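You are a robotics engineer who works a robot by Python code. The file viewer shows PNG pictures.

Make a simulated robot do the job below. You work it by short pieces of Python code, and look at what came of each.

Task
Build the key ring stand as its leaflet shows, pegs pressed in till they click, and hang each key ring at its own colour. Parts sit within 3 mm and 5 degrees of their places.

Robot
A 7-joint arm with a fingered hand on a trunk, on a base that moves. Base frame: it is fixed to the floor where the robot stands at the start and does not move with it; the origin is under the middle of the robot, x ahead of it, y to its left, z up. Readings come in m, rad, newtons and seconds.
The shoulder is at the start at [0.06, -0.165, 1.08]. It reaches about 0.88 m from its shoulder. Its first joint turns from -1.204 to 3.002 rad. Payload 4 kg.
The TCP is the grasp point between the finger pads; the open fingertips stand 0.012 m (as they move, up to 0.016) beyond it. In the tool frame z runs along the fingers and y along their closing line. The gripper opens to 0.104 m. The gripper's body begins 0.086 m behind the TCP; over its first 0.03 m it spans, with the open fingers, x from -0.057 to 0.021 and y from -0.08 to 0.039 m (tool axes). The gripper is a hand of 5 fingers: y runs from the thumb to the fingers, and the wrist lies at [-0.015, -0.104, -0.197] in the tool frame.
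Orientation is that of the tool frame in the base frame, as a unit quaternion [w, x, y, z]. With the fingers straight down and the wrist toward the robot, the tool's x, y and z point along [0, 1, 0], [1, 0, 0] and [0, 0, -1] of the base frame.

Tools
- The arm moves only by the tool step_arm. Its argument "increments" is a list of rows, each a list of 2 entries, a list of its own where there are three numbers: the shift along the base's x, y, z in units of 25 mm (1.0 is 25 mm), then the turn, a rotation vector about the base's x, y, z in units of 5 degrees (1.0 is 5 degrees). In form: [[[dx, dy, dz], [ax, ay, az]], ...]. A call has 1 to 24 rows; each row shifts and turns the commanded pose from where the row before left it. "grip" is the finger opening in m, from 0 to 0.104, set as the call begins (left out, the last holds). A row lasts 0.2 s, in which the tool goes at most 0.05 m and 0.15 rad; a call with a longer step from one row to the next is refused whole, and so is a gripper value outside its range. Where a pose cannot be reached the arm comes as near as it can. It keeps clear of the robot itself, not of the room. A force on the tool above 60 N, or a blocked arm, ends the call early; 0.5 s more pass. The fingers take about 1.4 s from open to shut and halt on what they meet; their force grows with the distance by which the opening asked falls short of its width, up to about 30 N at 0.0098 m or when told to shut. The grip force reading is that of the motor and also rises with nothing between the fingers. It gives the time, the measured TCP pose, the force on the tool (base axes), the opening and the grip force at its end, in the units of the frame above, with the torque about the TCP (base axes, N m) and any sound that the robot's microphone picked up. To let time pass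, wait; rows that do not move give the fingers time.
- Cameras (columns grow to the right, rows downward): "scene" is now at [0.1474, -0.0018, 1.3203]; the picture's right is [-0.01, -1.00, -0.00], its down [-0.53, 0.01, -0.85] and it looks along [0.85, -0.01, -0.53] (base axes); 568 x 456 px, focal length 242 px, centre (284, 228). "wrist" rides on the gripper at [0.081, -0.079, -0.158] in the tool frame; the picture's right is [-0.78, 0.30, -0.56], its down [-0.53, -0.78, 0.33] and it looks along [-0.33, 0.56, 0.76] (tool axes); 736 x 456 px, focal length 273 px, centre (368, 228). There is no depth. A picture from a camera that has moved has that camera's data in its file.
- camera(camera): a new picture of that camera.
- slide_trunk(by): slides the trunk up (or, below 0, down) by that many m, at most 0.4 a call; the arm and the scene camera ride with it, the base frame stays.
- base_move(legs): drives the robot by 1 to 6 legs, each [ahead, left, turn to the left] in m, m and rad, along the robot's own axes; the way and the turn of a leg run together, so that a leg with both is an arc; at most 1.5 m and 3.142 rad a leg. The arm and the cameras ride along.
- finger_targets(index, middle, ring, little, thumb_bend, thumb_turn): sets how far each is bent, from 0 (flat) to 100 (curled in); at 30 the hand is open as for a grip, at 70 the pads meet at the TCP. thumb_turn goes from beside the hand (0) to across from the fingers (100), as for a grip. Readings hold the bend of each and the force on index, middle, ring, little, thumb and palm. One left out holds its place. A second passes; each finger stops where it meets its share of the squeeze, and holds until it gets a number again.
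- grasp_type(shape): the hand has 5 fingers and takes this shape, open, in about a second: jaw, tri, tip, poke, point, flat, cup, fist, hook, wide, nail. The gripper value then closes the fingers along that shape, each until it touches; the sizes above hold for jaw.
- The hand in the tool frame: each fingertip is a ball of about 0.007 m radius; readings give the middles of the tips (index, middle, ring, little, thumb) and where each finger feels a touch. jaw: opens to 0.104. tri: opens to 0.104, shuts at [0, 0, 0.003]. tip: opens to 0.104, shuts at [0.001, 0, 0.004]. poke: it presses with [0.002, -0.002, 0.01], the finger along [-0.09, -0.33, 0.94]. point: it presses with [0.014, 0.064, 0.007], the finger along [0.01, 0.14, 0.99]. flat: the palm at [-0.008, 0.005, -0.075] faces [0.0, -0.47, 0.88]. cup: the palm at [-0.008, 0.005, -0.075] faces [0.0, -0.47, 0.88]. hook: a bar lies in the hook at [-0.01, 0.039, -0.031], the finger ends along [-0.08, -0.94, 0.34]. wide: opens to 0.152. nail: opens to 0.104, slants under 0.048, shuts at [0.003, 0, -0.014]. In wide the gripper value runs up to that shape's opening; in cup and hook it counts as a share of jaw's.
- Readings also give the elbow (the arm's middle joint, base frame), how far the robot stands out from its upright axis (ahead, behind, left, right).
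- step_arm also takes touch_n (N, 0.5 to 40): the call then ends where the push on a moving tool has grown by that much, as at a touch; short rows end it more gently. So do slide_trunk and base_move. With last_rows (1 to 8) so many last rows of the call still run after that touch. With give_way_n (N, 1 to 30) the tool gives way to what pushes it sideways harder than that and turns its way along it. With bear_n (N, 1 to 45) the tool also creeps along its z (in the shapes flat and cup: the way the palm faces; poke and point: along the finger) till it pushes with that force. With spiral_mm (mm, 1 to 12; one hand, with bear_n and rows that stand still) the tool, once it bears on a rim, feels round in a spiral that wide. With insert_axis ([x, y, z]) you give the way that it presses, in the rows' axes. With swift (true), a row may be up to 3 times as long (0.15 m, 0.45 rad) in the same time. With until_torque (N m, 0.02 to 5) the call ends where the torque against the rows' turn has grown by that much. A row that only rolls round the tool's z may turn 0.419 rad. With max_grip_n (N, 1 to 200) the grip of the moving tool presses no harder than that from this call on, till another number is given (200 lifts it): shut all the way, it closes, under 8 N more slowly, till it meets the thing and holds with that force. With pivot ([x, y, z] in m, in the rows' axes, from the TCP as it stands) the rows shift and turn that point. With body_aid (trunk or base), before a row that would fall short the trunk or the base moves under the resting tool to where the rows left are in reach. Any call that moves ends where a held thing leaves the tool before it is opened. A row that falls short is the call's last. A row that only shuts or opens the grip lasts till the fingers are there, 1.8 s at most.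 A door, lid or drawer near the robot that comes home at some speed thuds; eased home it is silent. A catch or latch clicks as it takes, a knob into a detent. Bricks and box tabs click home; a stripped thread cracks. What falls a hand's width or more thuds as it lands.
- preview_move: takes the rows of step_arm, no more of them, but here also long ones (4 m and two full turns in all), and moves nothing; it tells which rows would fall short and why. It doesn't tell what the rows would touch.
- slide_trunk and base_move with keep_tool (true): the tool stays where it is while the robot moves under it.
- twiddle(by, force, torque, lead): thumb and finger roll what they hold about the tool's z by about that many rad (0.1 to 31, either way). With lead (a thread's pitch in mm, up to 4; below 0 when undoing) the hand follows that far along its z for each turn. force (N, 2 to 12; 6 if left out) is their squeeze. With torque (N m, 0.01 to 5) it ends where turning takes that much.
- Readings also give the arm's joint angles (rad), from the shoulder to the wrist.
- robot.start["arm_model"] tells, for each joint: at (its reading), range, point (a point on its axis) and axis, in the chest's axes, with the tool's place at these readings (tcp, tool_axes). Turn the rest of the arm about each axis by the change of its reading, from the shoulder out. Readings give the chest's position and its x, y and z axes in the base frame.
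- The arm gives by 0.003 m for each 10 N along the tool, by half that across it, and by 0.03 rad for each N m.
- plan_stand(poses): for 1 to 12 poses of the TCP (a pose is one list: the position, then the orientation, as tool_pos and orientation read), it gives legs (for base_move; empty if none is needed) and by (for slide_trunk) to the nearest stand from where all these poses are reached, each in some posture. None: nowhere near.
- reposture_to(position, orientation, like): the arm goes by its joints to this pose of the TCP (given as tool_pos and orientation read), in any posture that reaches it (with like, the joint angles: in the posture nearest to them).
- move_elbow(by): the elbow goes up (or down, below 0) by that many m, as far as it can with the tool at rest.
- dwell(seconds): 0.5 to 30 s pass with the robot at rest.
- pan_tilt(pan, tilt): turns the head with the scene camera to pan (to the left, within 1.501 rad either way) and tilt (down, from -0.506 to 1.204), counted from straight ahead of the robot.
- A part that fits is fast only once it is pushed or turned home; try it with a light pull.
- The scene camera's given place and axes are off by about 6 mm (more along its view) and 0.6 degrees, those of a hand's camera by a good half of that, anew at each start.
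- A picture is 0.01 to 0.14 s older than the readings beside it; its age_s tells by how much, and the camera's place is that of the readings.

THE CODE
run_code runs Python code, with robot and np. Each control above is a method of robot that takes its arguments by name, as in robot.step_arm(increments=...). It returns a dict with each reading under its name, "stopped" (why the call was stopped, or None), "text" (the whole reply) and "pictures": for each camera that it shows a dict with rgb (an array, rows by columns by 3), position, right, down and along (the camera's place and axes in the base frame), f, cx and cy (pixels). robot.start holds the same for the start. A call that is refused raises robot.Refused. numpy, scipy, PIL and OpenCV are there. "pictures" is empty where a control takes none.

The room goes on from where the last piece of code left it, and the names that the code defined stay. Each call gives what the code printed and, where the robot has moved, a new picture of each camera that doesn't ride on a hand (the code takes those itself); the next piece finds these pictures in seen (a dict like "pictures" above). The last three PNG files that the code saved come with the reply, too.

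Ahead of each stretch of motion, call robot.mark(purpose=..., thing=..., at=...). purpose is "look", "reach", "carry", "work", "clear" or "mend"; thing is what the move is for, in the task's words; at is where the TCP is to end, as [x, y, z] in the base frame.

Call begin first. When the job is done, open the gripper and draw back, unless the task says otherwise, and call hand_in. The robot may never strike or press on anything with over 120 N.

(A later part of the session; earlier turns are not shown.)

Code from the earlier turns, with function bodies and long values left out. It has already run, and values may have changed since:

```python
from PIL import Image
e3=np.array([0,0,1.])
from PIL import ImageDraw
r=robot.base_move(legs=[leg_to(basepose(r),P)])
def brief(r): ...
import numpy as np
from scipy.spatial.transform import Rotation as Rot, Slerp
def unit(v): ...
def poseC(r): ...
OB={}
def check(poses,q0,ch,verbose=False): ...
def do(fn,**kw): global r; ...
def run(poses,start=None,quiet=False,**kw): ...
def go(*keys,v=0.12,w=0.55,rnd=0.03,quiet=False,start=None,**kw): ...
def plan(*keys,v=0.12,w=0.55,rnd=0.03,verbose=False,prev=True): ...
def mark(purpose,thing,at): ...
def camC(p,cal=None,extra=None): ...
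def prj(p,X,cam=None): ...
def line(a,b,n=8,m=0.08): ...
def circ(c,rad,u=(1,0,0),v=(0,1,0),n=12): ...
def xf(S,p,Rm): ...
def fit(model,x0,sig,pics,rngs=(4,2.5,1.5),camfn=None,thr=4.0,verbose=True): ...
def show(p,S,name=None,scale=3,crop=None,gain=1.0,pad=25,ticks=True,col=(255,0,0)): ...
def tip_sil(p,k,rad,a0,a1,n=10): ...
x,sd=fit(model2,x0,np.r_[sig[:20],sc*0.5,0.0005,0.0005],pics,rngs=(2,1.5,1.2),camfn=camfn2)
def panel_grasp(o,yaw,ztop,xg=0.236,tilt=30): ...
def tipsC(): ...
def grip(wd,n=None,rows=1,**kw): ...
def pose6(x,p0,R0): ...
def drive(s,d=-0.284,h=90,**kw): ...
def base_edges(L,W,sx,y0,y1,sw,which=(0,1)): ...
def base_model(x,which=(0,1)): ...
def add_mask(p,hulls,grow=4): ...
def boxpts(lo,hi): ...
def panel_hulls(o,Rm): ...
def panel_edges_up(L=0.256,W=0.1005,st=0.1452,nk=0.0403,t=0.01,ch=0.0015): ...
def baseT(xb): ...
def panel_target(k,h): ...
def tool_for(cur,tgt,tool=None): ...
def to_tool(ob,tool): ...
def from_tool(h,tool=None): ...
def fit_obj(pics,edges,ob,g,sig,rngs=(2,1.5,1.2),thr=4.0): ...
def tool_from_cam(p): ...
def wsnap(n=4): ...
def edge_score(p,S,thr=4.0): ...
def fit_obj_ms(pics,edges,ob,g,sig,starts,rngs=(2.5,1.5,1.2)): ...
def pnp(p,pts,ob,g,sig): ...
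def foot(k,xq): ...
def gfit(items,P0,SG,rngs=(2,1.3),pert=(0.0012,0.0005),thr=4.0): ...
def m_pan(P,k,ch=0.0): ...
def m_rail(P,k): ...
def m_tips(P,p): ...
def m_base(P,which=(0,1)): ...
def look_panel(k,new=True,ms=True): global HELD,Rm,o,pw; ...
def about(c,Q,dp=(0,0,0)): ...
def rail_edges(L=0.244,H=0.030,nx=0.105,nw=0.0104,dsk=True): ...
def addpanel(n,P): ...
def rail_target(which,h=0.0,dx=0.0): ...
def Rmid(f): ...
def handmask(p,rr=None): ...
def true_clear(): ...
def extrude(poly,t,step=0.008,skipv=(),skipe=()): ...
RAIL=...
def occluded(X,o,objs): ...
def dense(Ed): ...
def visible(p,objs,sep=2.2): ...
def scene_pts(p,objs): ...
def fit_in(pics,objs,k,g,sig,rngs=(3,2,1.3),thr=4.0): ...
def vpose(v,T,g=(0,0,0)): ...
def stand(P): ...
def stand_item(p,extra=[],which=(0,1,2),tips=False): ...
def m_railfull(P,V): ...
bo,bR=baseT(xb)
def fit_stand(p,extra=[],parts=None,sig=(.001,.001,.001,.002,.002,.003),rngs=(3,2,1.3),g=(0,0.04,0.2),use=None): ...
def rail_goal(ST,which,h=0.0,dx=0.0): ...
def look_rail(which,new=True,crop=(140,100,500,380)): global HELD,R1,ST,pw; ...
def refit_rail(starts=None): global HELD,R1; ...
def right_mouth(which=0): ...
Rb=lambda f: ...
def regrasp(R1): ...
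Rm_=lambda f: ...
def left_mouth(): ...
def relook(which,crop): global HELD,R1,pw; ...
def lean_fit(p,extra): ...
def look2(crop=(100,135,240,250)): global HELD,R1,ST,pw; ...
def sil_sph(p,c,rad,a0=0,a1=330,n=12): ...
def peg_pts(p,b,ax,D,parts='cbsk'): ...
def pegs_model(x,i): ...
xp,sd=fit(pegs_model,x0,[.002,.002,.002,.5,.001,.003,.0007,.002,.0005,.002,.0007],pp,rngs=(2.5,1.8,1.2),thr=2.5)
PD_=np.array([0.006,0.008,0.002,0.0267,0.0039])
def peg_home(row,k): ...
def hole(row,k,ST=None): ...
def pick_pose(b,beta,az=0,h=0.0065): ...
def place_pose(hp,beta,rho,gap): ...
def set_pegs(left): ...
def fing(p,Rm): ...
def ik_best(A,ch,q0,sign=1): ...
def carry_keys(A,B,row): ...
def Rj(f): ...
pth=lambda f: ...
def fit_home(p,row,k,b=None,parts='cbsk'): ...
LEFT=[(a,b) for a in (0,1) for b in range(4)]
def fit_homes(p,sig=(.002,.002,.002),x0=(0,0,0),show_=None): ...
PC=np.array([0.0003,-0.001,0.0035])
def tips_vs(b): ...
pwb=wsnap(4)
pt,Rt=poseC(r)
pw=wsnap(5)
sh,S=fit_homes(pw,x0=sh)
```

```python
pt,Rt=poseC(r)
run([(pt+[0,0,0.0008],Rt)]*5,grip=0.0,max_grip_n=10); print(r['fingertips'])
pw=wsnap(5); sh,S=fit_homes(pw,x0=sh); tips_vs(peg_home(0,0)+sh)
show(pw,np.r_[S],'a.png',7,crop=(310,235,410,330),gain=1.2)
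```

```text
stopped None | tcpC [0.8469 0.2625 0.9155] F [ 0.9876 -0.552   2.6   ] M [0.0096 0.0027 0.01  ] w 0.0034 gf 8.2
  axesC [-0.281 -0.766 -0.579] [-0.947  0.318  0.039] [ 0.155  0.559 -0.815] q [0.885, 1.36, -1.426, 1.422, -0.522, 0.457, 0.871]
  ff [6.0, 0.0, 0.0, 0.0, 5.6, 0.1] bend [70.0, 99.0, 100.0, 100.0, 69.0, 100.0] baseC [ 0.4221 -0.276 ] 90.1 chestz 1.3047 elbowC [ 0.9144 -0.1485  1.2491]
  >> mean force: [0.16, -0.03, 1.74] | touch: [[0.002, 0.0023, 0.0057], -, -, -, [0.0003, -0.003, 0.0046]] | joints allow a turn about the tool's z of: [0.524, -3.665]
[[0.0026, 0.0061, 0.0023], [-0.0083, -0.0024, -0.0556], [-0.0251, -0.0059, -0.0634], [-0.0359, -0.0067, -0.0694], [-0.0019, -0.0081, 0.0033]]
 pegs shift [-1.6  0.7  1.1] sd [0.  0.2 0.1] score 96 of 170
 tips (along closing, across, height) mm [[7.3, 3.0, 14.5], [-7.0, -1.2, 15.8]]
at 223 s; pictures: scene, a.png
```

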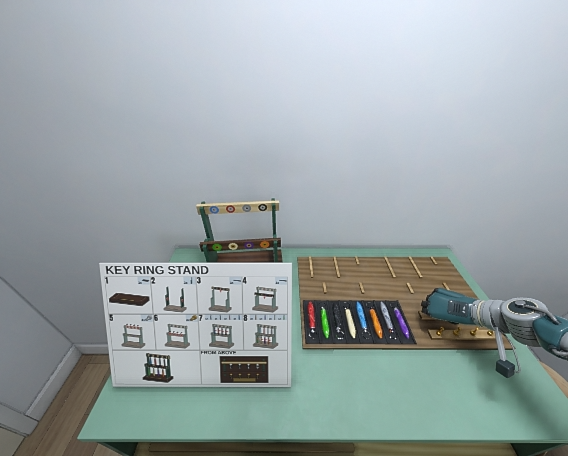

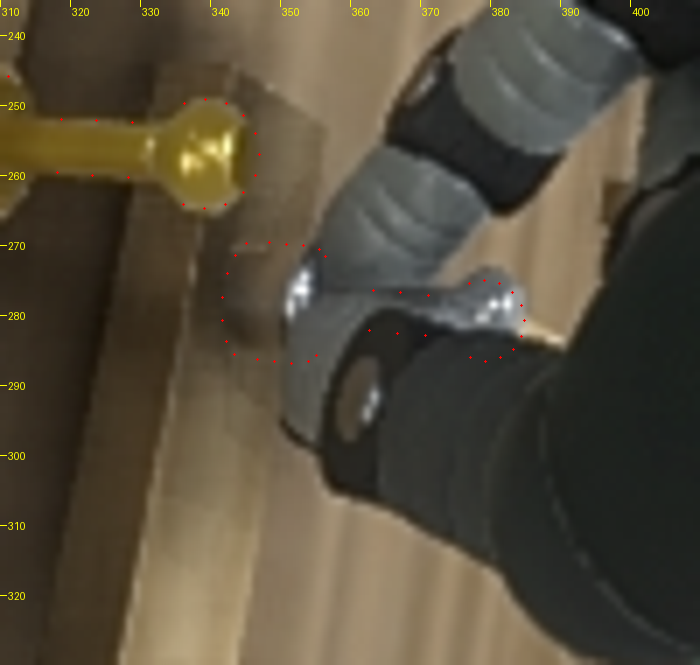

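```python
import inspect
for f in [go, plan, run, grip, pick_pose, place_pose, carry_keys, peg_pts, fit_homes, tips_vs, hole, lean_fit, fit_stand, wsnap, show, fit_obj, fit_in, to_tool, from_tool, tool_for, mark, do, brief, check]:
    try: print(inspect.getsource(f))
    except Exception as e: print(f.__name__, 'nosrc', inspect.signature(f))
print(PD_, PC)
brief(r)
```

```text
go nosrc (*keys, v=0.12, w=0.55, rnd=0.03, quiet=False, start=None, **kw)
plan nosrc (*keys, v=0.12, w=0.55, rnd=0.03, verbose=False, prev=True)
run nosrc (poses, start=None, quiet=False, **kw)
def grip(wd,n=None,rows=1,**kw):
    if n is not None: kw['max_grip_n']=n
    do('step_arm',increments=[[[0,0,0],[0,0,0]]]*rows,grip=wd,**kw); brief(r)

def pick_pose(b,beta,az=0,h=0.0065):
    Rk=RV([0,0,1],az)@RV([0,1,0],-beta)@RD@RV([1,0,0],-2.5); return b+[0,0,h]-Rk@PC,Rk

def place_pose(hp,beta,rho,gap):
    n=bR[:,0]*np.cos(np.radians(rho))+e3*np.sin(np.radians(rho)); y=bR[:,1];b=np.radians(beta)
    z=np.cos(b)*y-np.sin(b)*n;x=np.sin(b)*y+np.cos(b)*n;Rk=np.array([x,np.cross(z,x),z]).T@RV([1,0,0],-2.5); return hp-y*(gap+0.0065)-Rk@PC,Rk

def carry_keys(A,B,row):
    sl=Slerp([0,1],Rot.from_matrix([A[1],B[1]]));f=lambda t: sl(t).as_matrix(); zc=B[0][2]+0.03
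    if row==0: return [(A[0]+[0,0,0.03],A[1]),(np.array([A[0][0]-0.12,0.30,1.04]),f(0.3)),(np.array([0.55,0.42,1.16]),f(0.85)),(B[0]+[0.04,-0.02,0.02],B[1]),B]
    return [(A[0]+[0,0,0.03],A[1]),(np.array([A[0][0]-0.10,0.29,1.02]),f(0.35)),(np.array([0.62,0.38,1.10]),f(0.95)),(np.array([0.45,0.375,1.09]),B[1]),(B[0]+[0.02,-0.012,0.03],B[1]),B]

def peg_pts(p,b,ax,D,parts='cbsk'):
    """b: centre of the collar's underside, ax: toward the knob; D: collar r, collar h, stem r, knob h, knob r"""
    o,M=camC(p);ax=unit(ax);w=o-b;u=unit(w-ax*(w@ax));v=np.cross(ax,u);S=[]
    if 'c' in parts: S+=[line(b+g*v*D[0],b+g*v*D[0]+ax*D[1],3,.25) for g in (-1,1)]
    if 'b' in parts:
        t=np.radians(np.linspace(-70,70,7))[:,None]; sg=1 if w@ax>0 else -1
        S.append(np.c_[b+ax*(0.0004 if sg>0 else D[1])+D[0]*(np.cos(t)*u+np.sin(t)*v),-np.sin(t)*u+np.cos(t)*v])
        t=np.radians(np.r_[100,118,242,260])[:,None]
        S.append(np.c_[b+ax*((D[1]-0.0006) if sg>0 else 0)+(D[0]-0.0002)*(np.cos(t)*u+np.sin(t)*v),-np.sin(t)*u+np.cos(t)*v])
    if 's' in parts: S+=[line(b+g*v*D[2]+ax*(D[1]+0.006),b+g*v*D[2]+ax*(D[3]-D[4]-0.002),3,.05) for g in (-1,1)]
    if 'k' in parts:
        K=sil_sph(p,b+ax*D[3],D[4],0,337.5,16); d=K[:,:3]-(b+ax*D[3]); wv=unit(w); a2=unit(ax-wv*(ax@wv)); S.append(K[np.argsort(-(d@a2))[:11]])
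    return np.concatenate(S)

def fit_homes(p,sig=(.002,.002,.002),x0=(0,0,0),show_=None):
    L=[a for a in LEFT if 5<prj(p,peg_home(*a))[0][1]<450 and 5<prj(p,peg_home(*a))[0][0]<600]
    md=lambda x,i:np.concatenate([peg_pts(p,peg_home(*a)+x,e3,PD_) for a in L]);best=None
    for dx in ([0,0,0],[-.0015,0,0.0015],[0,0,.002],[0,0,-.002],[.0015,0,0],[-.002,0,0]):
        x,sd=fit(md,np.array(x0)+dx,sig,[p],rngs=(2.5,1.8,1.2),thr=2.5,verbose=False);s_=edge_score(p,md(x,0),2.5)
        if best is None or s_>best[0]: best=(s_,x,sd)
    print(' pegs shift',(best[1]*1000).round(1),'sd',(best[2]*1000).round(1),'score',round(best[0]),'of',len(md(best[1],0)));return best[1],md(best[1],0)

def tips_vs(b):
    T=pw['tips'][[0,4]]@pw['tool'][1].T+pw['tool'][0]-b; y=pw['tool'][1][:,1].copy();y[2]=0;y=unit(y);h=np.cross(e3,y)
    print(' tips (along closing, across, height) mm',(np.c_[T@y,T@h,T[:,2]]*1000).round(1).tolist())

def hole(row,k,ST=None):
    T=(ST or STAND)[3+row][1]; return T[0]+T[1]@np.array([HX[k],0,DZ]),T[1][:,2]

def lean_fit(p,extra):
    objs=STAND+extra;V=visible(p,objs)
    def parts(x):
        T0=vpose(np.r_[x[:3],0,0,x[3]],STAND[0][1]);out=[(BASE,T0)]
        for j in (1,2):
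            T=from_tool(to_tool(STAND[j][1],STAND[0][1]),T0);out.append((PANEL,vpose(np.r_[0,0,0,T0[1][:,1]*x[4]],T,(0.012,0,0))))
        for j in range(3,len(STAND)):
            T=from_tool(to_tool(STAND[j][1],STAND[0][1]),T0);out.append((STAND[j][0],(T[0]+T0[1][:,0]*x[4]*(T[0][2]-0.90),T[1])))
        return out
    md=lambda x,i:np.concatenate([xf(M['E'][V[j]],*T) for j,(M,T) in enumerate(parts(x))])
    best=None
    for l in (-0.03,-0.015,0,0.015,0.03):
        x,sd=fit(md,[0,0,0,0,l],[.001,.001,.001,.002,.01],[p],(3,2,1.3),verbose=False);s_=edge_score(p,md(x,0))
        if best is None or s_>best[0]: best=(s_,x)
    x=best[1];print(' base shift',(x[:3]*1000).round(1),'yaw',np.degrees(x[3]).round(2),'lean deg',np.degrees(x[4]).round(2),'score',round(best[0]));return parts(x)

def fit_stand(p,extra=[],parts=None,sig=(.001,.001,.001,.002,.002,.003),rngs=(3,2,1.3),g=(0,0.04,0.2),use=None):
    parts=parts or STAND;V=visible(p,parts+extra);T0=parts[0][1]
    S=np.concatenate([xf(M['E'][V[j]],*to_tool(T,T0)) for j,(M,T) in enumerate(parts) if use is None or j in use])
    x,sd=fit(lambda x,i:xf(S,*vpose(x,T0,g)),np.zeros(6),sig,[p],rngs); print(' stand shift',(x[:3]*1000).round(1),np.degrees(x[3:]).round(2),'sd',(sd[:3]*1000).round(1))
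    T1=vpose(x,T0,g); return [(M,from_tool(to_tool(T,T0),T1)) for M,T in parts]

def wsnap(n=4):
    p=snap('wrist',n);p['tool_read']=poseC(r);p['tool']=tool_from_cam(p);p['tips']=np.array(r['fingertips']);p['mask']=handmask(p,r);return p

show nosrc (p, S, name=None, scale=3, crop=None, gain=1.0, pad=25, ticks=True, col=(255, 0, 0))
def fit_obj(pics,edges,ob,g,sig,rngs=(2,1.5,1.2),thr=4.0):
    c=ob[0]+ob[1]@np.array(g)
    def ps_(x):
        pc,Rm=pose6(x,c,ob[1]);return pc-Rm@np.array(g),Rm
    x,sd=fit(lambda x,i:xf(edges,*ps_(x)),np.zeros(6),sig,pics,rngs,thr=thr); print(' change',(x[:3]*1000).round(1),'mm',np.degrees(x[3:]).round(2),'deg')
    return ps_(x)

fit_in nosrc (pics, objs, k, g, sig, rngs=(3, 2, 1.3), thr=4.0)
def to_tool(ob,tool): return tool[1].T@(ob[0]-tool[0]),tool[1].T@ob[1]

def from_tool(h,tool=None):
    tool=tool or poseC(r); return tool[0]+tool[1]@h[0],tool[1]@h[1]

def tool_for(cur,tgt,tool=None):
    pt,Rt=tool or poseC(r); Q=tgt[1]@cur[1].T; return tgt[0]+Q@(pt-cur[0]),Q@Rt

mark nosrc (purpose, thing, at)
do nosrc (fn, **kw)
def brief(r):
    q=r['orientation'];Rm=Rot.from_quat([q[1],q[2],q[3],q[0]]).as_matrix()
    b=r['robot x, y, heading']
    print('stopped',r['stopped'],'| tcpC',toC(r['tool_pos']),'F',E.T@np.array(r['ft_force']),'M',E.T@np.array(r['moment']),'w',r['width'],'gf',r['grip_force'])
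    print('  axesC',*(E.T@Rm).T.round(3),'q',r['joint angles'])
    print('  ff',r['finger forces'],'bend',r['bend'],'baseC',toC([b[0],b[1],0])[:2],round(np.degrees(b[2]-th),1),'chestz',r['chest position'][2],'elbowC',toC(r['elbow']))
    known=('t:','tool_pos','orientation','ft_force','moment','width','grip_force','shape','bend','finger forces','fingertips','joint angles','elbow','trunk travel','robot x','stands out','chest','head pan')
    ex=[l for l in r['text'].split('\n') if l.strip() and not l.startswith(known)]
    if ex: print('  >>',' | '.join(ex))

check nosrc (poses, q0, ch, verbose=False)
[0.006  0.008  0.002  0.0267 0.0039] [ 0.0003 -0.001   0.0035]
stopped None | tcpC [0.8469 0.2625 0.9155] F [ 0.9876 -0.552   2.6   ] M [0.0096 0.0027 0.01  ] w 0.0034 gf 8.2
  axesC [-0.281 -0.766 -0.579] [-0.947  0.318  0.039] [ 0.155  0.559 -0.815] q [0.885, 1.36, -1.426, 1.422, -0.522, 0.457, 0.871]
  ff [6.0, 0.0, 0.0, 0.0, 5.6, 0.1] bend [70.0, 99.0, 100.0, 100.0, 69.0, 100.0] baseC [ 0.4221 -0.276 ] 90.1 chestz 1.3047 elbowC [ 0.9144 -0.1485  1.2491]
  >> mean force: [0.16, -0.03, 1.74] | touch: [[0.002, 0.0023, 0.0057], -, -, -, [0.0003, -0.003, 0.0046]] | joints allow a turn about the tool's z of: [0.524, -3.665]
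at 223 s; pictures: none, as the robot has not moved
```

```python
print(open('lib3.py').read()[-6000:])
pw=wsnap(4)
print(pw['tool'],pw['tips'])
sh,S=fit_homes(pw,x0=sh)
b=peg_home(0,0)+sh
tips_vs(b)
c=prj(pw,b+[0,0,0.012])[0];print(c)
show(pw,peg_pts(pw,b,e3,PD_),'a.png',scale=8,crop=(int(c[0]-50),int(c[1]-45),int(c[0]+50),int(c[1]+45)))
show(pw,S,'b.png',scale=2)
```

```text
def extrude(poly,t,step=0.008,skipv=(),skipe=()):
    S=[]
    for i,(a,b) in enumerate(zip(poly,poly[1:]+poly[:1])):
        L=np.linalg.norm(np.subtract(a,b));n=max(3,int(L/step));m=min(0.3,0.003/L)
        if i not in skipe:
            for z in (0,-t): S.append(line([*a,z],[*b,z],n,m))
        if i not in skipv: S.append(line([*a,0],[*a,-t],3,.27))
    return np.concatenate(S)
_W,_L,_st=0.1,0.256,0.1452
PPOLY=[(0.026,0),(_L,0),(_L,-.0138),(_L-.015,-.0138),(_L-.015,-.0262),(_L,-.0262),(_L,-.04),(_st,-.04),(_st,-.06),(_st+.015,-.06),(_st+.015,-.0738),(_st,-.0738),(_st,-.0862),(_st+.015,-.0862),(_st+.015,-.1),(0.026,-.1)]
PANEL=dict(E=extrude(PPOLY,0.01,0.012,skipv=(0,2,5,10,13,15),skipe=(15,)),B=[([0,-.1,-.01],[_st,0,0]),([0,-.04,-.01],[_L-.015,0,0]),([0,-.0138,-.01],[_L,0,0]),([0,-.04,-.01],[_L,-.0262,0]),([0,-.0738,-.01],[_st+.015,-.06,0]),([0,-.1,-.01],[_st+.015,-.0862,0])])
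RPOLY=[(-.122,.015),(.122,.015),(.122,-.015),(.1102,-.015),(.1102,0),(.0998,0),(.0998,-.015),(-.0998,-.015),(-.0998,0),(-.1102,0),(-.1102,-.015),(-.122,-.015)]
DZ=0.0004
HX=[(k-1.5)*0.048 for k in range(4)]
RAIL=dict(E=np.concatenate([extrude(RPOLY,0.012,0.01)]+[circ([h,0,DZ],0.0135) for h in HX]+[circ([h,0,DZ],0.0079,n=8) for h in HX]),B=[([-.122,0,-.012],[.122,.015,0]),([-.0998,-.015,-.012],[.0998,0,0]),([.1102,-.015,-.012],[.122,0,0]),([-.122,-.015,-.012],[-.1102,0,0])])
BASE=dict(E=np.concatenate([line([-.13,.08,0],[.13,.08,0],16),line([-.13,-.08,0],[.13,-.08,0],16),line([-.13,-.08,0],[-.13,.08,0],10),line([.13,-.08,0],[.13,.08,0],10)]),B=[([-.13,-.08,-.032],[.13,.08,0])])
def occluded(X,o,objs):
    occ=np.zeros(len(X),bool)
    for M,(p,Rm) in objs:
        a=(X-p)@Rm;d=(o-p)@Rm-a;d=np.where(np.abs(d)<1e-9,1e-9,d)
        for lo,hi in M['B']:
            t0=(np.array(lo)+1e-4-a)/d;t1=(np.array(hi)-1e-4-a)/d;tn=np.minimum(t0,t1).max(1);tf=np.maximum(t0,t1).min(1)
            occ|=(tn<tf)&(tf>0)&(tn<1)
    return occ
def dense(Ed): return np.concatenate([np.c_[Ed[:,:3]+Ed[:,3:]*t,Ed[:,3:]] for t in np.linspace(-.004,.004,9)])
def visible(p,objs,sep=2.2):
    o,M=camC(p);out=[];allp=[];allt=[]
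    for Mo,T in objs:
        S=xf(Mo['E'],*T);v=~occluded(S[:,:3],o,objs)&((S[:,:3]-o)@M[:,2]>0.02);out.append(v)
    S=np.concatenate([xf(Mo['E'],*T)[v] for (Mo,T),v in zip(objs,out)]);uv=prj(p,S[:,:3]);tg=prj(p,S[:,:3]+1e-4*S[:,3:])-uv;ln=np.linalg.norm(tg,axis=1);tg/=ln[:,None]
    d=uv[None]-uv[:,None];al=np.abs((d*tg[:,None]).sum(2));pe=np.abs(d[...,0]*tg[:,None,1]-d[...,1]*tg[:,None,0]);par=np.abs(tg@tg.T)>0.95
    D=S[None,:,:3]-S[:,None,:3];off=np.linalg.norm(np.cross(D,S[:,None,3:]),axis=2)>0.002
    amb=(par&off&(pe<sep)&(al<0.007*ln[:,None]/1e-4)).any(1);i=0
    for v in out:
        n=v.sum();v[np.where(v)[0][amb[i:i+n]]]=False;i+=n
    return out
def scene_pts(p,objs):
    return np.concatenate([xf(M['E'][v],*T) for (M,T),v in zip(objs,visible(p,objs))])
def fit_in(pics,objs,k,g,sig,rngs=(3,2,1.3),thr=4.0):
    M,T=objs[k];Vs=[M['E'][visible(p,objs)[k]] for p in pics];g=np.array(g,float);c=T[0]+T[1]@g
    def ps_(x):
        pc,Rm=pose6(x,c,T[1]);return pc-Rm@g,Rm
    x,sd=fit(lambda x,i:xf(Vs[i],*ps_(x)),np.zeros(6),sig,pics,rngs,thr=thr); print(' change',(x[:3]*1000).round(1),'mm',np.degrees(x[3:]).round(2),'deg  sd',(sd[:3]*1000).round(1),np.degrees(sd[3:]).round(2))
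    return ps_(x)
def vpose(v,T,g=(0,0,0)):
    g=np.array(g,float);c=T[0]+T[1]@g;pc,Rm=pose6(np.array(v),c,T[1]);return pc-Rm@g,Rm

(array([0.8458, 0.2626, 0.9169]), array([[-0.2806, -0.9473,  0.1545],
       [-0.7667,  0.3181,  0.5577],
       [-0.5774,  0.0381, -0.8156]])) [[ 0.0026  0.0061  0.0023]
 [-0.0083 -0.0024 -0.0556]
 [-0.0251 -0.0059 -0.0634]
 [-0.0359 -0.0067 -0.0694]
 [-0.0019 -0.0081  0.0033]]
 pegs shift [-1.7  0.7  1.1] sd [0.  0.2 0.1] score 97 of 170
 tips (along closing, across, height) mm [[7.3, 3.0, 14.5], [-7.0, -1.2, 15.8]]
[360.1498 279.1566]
at 223 s; pictures: a.png, b.png
```

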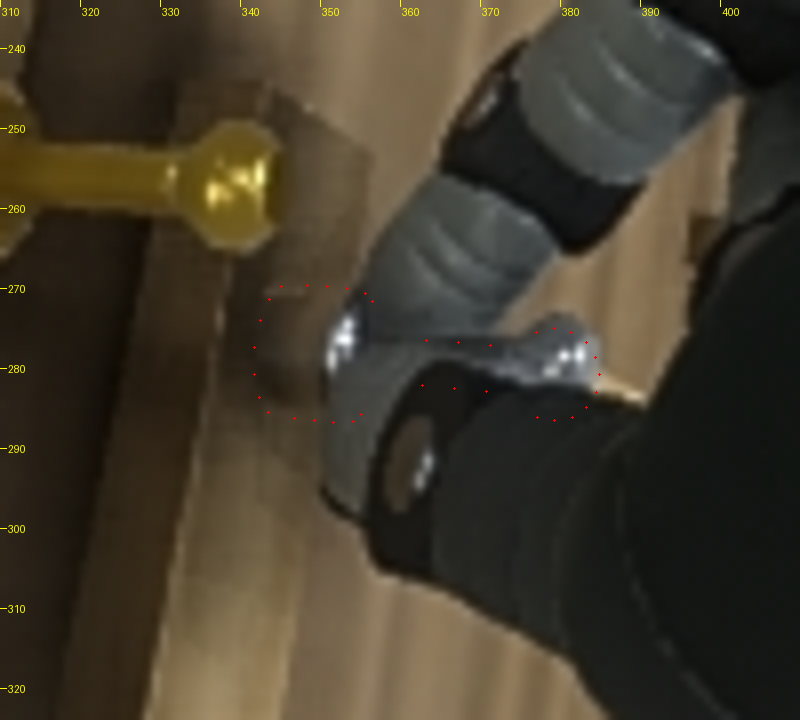

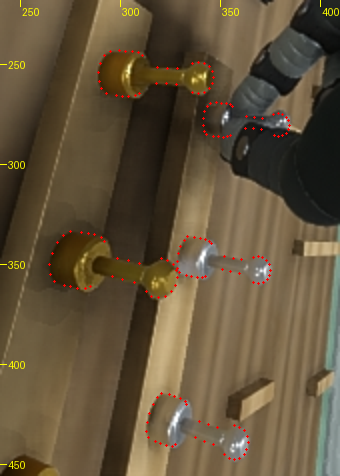

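```python
mark('carry','silver peg',hole(0,0)[0]-bR[:,1]*0.014)
P0,R0=poseC(r)
go(P0+[0,0,0.024],v=0.03)
LEFT.remove((0,0)) if (0,0) in LEFT else None
pw=wsnap(4)
sh,S=fit_homes(pw,x0=sh)
b1=peg_home(0,0)+sh+[0,0,0.024]
tips_vs(b1)
c=prj(pw,b1+[0,0,0.005])[0];print(c,LEFT)
show(pw,peg_pts(pw,b1,e3,PD_),'a.png',scale=8,crop=(int(c[0]-55),int(c[1]-45),int(c[0]+50),int(c[1]+45)),gain=1.4)
```

```text
stopped None | tcpC [0.8479 0.2628 0.9387] F [-0.6463 -0.2868 -0.8   ] M [ 0.0521 -0.0372 -0.02  ] w 0.0014 gf 4.9
  axesC [-0.281 -0.766 -0.579] [-0.947  0.318  0.039] [ 0.155  0.559 -0.815] q [0.942, 1.396, -1.438, 1.47, -0.6, 0.473, 0.97]
  ff [3.7, 0.0, 0.0, 0.0, 3.5, 0.0] bend [70.0, 99.0, 100.0, 100.0, 69.0, 100.0] baseC [ 0.4221 -0.276 ] 90.1 chestz 1.3047 elbowC [ 0.9189 -0.1521  1.2615]
  >> touch: [[0.0017, 0.0019, 0.0042], -, -, -, [0.0009, -0.0031, 0.0044]] | joints allow a turn about the tool's z of: [0.349, -3.665]
 pegs shift [-0.3  0.5  0.6] sd [0.  0.1 0.1] score 100 of 170
 tips (along closing, across, height) mm [[8.4, 0.6, 13.8], [-6.6, -0.2, 15.8]]
[350.8336 278.0102] [(0, 1), (0, 2), (0, 3), (1, 0), (1, 1), (1, 2), (1, 3)]
at 226 s; pictures: scene, a.png
```

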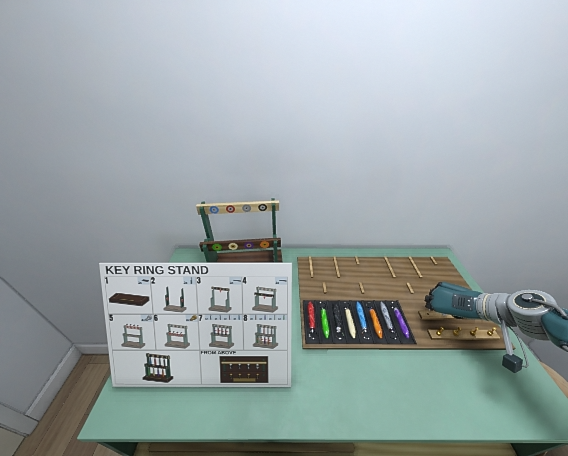

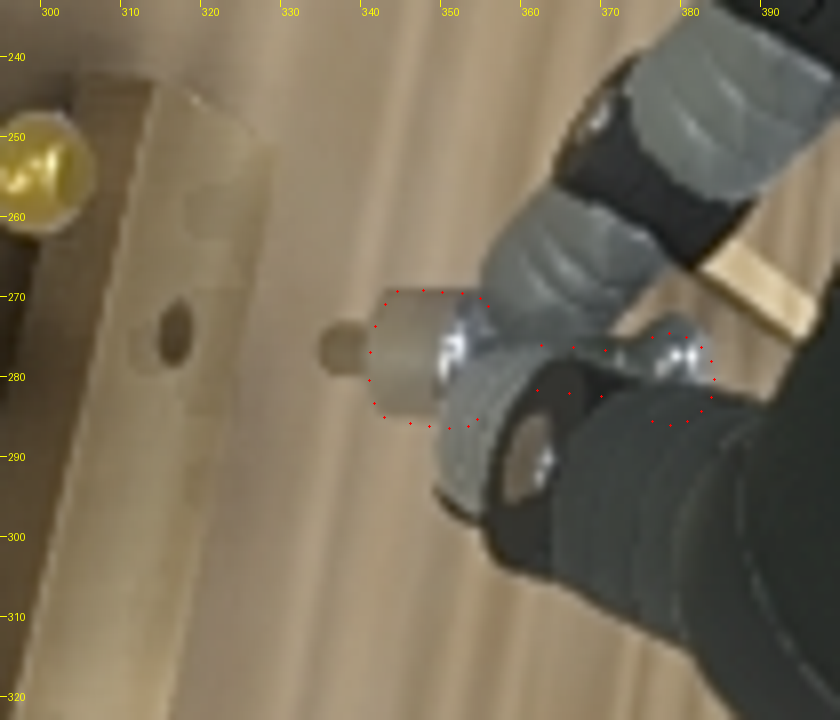

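```python
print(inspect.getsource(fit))
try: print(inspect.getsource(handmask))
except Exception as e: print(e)
SHL=0.008;SHR=0.0025
def shank_pts(p,b,ax,L=None,rr=None):
    L=L or SHL;rr=rr or SHR
    o,M=camC(p);ax=unit(ax);w=o-b;u=unit(w-ax*(w@ax));v=np.cross(ax,u)
    S=[line(b+g*v*rr-ax*(L-0.0007),b+g*v*rr-ax*(L-0.0040),3,.05) for g in (-1,1)]
    t=np.radians(np.linspace(-50,50,4))[:,None]; sg=1 if w@ax>0 else -1
    S.append(np.c_[b-ax*L+rr*(sg*np.cos(t)*u+np.sin(t)*v),-sg*np.sin(t)*u+np.cos(t)*v])
    return np.concatenate(S)
def peg_all(p,b,ax,L=None): return np.concatenate([peg_pts(p,b,ax,PD_),shank_pts(p,b,ax,L)])
def axv(ax,a,b_):
    u=unit(np.cross(ax,pw['tool'][1][:,1]));v=np.cross(ax,u);return unit(ax+a*u+b_*v)
S0=peg_all(pw,b1,e3)
md=lambda x,i:peg_all(pw,b1+x[:3],axv(e3,x[3],x[4]),0.008+x[5])
x,sd=fit(md,np.zeros(6),[.001,.001,.001,.05,.05,.002],[pw],rngs=(2.5,1.8,1.2),thr=2.5)
print(x,sd)
show(pw,md(x,0),'a.png',scale=10,crop=(int(c[0]-35),int(c[1]-25),int(c[0]+45),int(c[1]+25)),gain=1.4)
```

```text
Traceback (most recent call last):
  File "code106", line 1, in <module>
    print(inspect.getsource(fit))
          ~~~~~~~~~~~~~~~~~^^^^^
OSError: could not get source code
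at 226 s; pictures: none, as the robot has not moved
```

```python
import re
src=open('lib.py').read()+open('lib2.py').read()
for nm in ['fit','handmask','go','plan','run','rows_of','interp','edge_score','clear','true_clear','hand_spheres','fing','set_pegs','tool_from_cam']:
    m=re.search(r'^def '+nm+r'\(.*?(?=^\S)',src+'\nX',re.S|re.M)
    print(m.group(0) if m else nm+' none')
SHL=0.008;SHR=0.0025
def shank_pts(p,b,ax,L=None,rr=None):
    L=L or SHL;rr=rr or SHR
    o,M=camC(p);ax=unit(ax);w=o-b;u=unit(w-ax*(w@ax));v=np.cross(ax,u)
    S=[line(b+g*v*rr-ax*(L-0.0007),b+g*v*rr-ax*(L-0.0040),3,.05) for g in (-1,1)]
    t=np.radians(np.linspace(-50,50,4))[:,None]; sg=1 if w@ax>0 else -1
    S.append(np.c_[b-ax*L+rr*(sg*np.cos(t)*u+np.sin(t)*v),-sg*np.sin(t)*u+np.cos(t)*v])
    return np.concatenate(S)
def peg_all(p,b,ax,L=None): return np.concatenate([peg_pts(p,b,ax,PD_),shank_pts(p,b,ax,L)])
def axv(ax,a,b_):
    u=unit(np.cross(ax,pw['tool'][1][:,1]));v=np.cross(ax,u);return unit(ax+a*u+b_*v)
md=lambda x,i:peg_all(pw,b1+x[:3],axv(e3,x[3],x[4]),0.008+x[5])
x,sd=fit(md,np.zeros(6),[.001,.001,.001,.05,.05,.002],[pw],rngs=(2.5,1.8,1.2),thr=2.5)
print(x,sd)
show(pw,md(x,0),'a.png',scale=10,crop=(int(c[0]-35),int(c[1]-25),int(c[0]+45),int(c[1]+25)),gain=1.4)
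```

```text
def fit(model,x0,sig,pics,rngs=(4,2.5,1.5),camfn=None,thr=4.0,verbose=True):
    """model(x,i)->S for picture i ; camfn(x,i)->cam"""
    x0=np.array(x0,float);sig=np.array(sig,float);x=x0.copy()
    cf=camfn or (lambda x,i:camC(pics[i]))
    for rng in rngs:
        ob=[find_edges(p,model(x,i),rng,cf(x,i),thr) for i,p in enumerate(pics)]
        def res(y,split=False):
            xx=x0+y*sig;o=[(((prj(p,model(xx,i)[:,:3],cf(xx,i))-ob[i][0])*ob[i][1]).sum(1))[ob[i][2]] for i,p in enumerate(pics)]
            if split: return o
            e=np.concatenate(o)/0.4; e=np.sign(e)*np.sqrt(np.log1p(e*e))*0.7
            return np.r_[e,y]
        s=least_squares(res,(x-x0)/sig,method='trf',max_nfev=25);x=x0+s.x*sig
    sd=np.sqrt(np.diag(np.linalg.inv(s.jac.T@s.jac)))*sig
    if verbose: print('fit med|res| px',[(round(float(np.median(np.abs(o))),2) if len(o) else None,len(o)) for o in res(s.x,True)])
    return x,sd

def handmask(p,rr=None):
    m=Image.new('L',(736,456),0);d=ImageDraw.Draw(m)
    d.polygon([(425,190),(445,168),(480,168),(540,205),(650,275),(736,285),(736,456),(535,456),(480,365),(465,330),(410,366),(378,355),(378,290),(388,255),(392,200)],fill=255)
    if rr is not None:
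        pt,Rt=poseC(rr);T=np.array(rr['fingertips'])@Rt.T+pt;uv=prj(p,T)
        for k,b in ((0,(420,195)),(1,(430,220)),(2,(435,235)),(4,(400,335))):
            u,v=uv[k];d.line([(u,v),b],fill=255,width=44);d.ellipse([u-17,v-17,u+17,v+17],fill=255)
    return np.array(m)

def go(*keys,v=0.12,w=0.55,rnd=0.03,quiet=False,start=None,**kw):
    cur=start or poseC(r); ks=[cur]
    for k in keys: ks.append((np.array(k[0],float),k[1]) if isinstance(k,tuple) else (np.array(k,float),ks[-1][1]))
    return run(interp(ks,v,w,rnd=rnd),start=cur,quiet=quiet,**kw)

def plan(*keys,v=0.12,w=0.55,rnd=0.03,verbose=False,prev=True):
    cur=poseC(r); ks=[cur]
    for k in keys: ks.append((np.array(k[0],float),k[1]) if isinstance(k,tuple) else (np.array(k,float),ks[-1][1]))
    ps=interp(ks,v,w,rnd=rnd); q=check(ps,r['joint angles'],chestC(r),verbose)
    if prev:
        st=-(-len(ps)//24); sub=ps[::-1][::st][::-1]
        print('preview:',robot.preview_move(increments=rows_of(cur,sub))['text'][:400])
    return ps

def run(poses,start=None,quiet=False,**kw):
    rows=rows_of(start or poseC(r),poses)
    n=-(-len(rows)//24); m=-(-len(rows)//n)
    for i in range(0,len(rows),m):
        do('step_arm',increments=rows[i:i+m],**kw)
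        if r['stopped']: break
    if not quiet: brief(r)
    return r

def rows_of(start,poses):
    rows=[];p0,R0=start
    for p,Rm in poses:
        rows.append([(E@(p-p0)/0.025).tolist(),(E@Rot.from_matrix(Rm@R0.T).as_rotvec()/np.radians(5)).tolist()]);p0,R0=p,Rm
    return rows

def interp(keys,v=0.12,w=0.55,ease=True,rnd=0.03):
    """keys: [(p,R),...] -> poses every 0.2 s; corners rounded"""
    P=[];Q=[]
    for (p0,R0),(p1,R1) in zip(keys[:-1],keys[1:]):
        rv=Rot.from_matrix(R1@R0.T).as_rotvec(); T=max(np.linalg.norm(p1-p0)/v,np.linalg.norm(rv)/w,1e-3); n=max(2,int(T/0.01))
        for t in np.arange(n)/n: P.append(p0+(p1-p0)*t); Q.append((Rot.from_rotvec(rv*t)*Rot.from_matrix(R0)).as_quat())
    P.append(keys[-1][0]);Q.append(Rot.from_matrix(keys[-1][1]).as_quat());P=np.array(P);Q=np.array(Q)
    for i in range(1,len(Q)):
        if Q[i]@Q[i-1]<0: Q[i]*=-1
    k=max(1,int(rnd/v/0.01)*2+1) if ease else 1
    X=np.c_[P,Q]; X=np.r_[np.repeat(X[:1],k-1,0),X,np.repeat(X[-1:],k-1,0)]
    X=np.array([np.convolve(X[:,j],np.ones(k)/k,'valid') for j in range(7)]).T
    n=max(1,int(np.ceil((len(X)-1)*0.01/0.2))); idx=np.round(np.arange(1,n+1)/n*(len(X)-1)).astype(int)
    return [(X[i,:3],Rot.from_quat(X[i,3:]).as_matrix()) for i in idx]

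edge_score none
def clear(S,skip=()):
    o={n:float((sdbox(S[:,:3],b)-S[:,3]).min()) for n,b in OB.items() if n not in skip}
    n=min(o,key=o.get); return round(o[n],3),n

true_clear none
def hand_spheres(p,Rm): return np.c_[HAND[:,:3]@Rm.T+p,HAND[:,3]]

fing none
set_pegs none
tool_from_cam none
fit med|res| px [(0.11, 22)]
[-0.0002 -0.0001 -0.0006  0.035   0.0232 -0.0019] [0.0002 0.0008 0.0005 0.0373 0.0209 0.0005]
at 226 s; pictures: a.png
```

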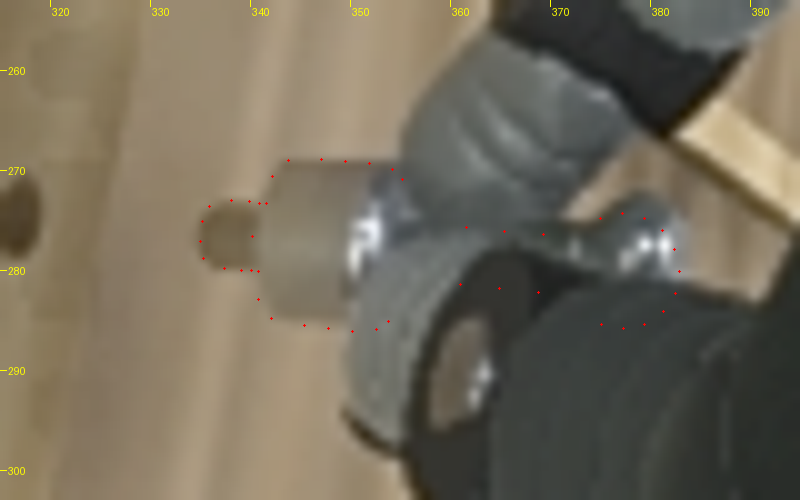

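```python
SHL=0.0062
def pinch_mask(p):
    m=Image.new('L',(736,456),0);d=ImageDraw.Draw(m)
    pt,Rt=p['tool'];T=p['tips']@Rt.T+pt;uv=prj(p,T)
    o,M=camC(p)
    for k,b,rad in ((0,(392,236),0.0072),(4,(400,318),0.0080)):
        u,v=uv[k];rp=rad*p['f']/((T[k]-o)@M[:,2])+1.0;d.line([(u,v),b],fill=255,width=int(2*rp+2));d.ellipse([u-rp,v-rp,u+rp,v+rp],fill=255)
    d.polygon([(425,190),(445,168),(480,168),(540,205),(650,275),(736,285),(736,456),(535,456),(480,365),(465,330),(410,366),(378,355),(362,300),(364,280),(390,281),(398,255),(392,200)],fill=255)
    return np.array(m)
def fit_peg(p,b,ax,sig=(.001,.001,.001,.05,.05),name='a.png',thr=2.5):
    q=dict(p);q['mask']=pinch_mask(p)
    u=unit(np.cross(ax,p['tool'][1][:,1]));v=np.cross(ax,u)
    pa=lambda x:(b+x[:3],unit(ax+x[3]*u+x[4]*v))
    md=lambda x,i:peg_all(q,*pa(x))
    x,sd=fit(md,np.zeros(5),sig,[q],rngs=(2.5,1.8,1.2),thr=thr)
    print(' peg change',(x[:3]*1000).round(1),np.degrees(x[3:]).round(1),'sd',(sd[:3]*1000).round(1),np.degrees(sd[3:]).round(1))
    S=md(x,0);uv=prj(q,S[:,:3]).round().astype(int);S=S[q['mask'][uv[:,1],uv[:,0]]==0]
    return pa(x),S
(pb,pa_),S=fit_peg(pw,b1,e3)
show(pw,S,'a.png',scale=10,crop=(int(c[0]-35),int(c[1]-25),int(c[0]+45),int(c[1]+25)),gain=1.4)
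def peg_tool(pb,pa_,tool): return tool[1].T@(pb-tool[0]),tool[1].T@pa_
HP=peg_tool(pb,pa_,pw['tool']);print(HP)
def rot_between(a,b):
    c=np.cross(a,b);s=np.linalg.norm(c)
    return Rot.from_rotvec(c/s*np.arctan2(s,a@b)).as_matrix() if s>1e-9 else np.eye(3)
def place2(hp,n,HP,beta,rho,gap):
    Rk=place_pose(hp,beta,rho,gap)[1];Rk=rot_between(Rk@HP[1],n)@Rk
    return hp+n*(gap+SHL)-Rk@HP[0],Rk
hp,n=hole(0,0);print(hp,n)
B=place2(hp,n,HP,35,30,0.008);print(B)
A=poseC(r);ks=carry_keys(A,B,0)
ks[0]=(A[0]+[0,0,0.012],A[1])
ps=plan(*ks,v=0.16,w=0.6,verbose=False);print(len(ps))
print(OB.keys())
```

```text
fit med|res| px [(0.14, 26)]
 peg change [-0.4  0.1 -0.6] [2.3 0.4] sd [0.2 0.8 0.5] [1.7 1.2]
(array([ 0.0092, -0.0013,  0.0164]), array([-0.5442,  0.032 , -0.8383]))
[0.2227 0.4676 1.1295] [ 0.0798 -0.9968  0.    ]
(array([0.2267, 0.4349, 1.1296]), array([[ 0.6795,  0.5211, -0.5164],
       [ 0.6004,  0.0096,  0.7997],
       [ 0.4217, -0.8534, -0.3063]]))
check: n 32 arm (0.083, 'leaflet', 31) hand (0.056, 'leaflet', 27) ikerr 0.0 jmargin 0.33 q end [ 1.58 -0.07 -1.7   1.08 -2.15  1.12  0.48] elbow [0.547 0.12  1.306]
preview: every row is in reach
fingertips at the last pose, as now bent (base frame): [[0.634, 0.021, 1.123], [0.638, -0.036, 1.146], [0.625, -0.049, 1.143], [0.616, -0.059, 1.14], [0.625, 0.022, 1.135]]
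32
dict_keys(['counter', 'wall', 'tray', 'leaflet', 'leafback', 'leafback2', 'PL0', 'PL1', 'PR0', 'PR1', 'base', 'toprail', 'lowrail', 'rings', 'peg01', 'peg02', 'peg03', 'peg10', 'peg11', 'peg12', 'peg13'])
at 226 s; pictures: scene, a.png
```

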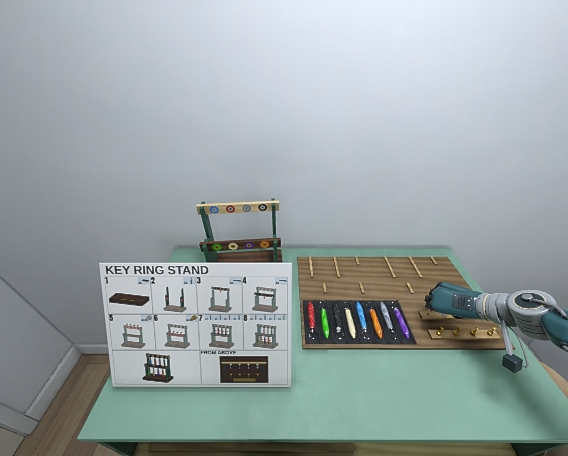

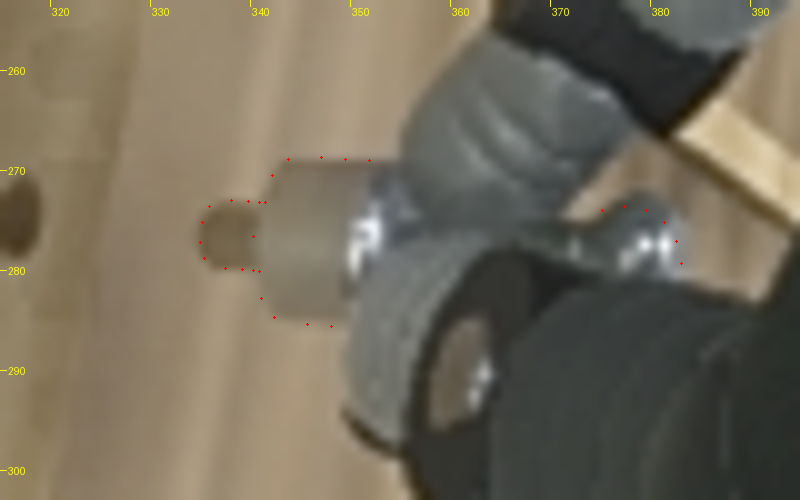

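```python
ps=plan(*ks,v=0.215,w=0.7,rnd=0.04,prev=False);print(len(ps))
run(ps)
pw=wsnap(4)
pb,pa_=pw['tool'][0]+pw['tool'][1]@HP[0],pw['tool'][1]@HP[1]
(pb,pa_),S=fit_peg(pw,pb,pa_)
ST=lean_fit(pw,[])
c=prj(pw,pb)[0];print(c)
S2=np.concatenate([S,scene_pts(pw,ST)])
show(pw,S2,'a.png',scale=9,crop=(int(c[0]-50),int(c[1]-40),int(c[0]+50),int(c[1]+40)),gain=1.2)
show(pw,S2,'b.png',scale=1.5,crop=(0,0,736,456))
```

```text
check: n 26 arm (0.083, 'leaflet', 25) hand (0.056, 'leaflet', 22) ikerr 0.0 jmargin 0.33 q end [ 1.58 -0.07 -1.7   1.08 -2.15  1.12  0.49] elbow [0.547 0.12  1.306]
26
stopped None | tcpC [0.2268 0.4329 1.1291] F [0.138  0.2469 0.1   ] M [-0.0069 -0.0123 -0.03  ] w 0.0014 gf 4.6
  axesC [0.679 0.6   0.424] [ 0.522  0.012 -0.853] [-0.517  0.8   -0.305] q [1.58, -0.049, -1.667, 1.133, -2.183, 1.161, 0.496]
  ff [3.6, 0.1, 0.1, 0.0, 4.0, 0.0] bend [70.0, 100.0, 100.0, 100.0, 70.0, 100.0] baseC [ 0.4221 -0.276 ] 90.1 chestz 1.2994 elbowC [0.5515 0.1205 1.2975]
  >> touch: [[-0.0001, 0.002, 0.0039], -, -, -, [0.0001, -0.0013, 0.0034]] | joints allow a turn about the tool's z of: [3.491, -1.745]
fit med|res| px [(0.18, 26)]
 peg change [-0.3 -0.3  0.4] [-0.4 -3.8] sd [0.5 0.5 0.7] [1.7 1.1]
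 base shift [ 2.4 -2.4  0.7] yaw -0.06 lean deg -0.04 score 202
[344.1814 277.5844]
at 234 s; pictures: scene, a.png, b.png
```

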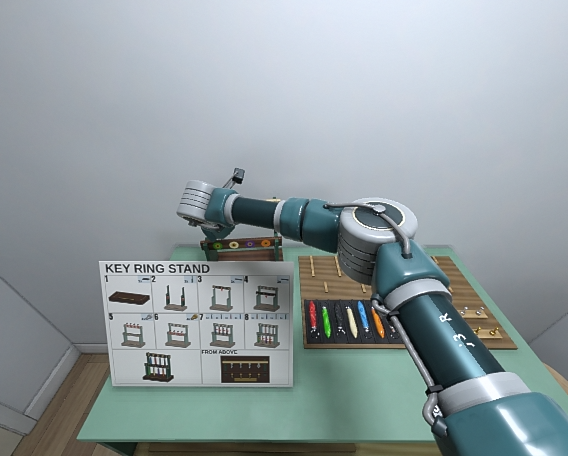

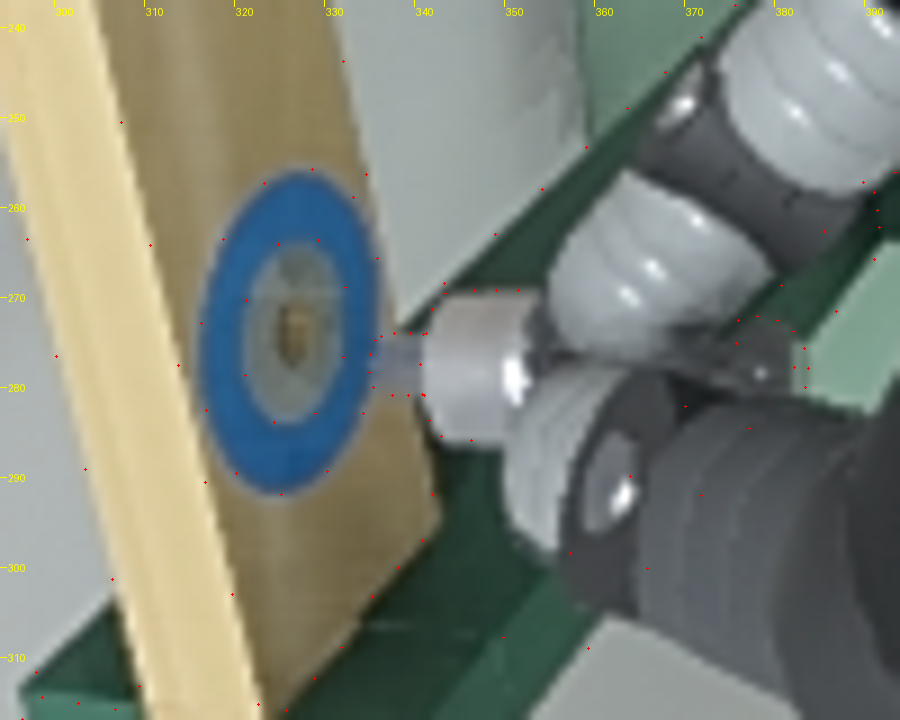

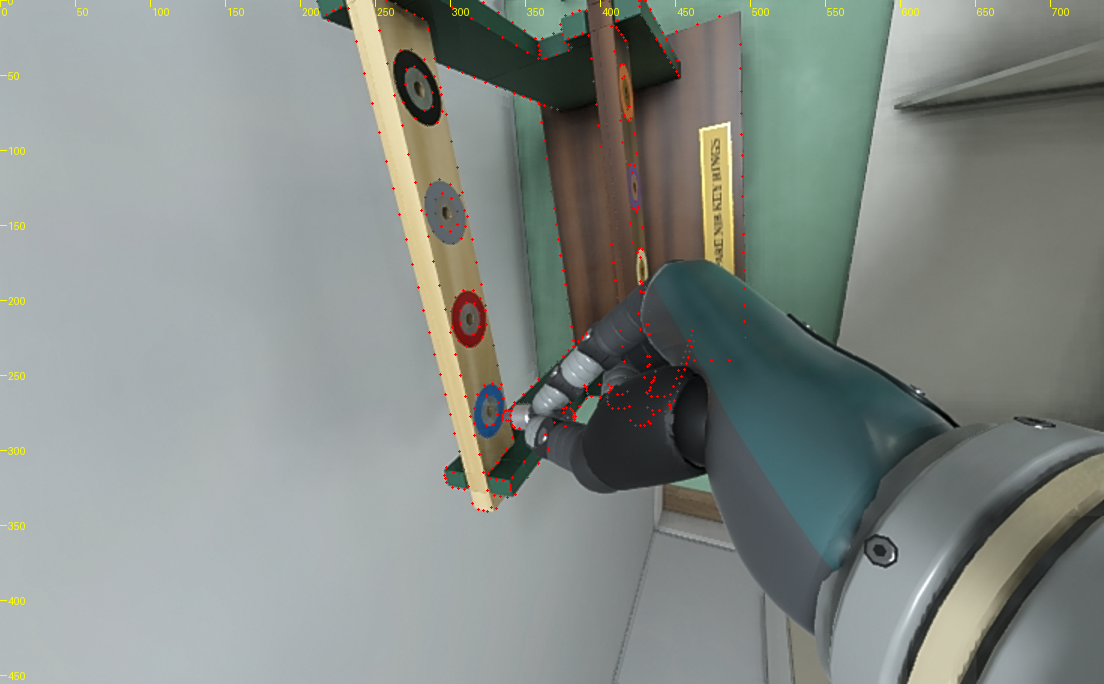

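```python
print(pw['tips'][[0,4]], r['touch'])
def rail_fit(p,row,ST):
    objs=list(ST)
    T=fit_in([p],objs,3+row,(0,0,0),[.002,.002,.002,.006,.006,.006],rngs=(2.5,1.6,1.2))
    objs[3+row]=(RAIL,T);return objs
q=dict(pw);q['mask']=np.maximum(pinch_mask(pw),pw['mask'])
ST2=rail_fit(q,0,ST)
def rel(pb,pa_,row,k,ST):
    hp,n=hole(row,k,ST);Rr=ST[3+row][1][1];tip=pb-pa_*SHL
    print(' tip vs hole (right, up, gap) mm',(Rr.T@(tip-hp)*1000).round(2),' axis tilt (right,up) deg',np.degrees((Rr.T@pa_)[:2]).round(1))
for S_ in (ST,ST2): rel(pb,pa_,0,0,S_)
print(ST2[3][1][1].round(3))
o,M=camC(pw);print('view dir in rail axes',ST2[3][1][1].T@unit(pb-o),np.linalg.norm(pb-o))
print(peg_tool(pb,pa_,pw['tool']))
hp,n=hole(0,0,ST2);Rr=ST2[3][1][1]
S2=np.concatenate([S,xf(circ([0,0,0],0.0025,n=12),hp,Rr),xf(circ([0,0,0],0.0135,n=24),hp,Rr),xf(circ([0,0,0],0.0079,n=16),hp,Rr)])
show(pw,S2,'a.png',scale=12,crop=(312,252,390,300),gain=1.3)
```

```text
[[ 0.0009  0.006   0.0045]
 [-0.0012 -0.0084  0.0033]] [[-0.0001, 0.002, 0.0039], None, None, None, [0.0001, -0.0013, 0.0034]]
fit med|res| px [(0.19, 144)]
 change [-0.1  0.3 -0.2] mm [ 0.27 -0.07  0.06] deg  sd [0.1 0.2 0.2] [0.23 0.15 0.13]
 tip vs hole (right, up, gap) mm [-2.07  0.87  8.67]  axis tilt (right,up) deg [ 1.6 -3.6]
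 tip vs hole (right, up, gap) mm [-1.97  1.26  8.92]  axis tilt (right,up) deg [ 1.5 -3.4]
[[ 0.997 -0.001  0.08 ]
 [ 0.08  -0.005 -0.997]
 [ 0.002  1.    -0.005]]
view dir in rail axes [-0.4402 -0.746  -0.4996] 0.20393277983268598
(array([ 0.009 , -0.0018,  0.0162]), array([-0.5482,  0.0982, -0.8306]))
at 234 s; pictures: a.png
```

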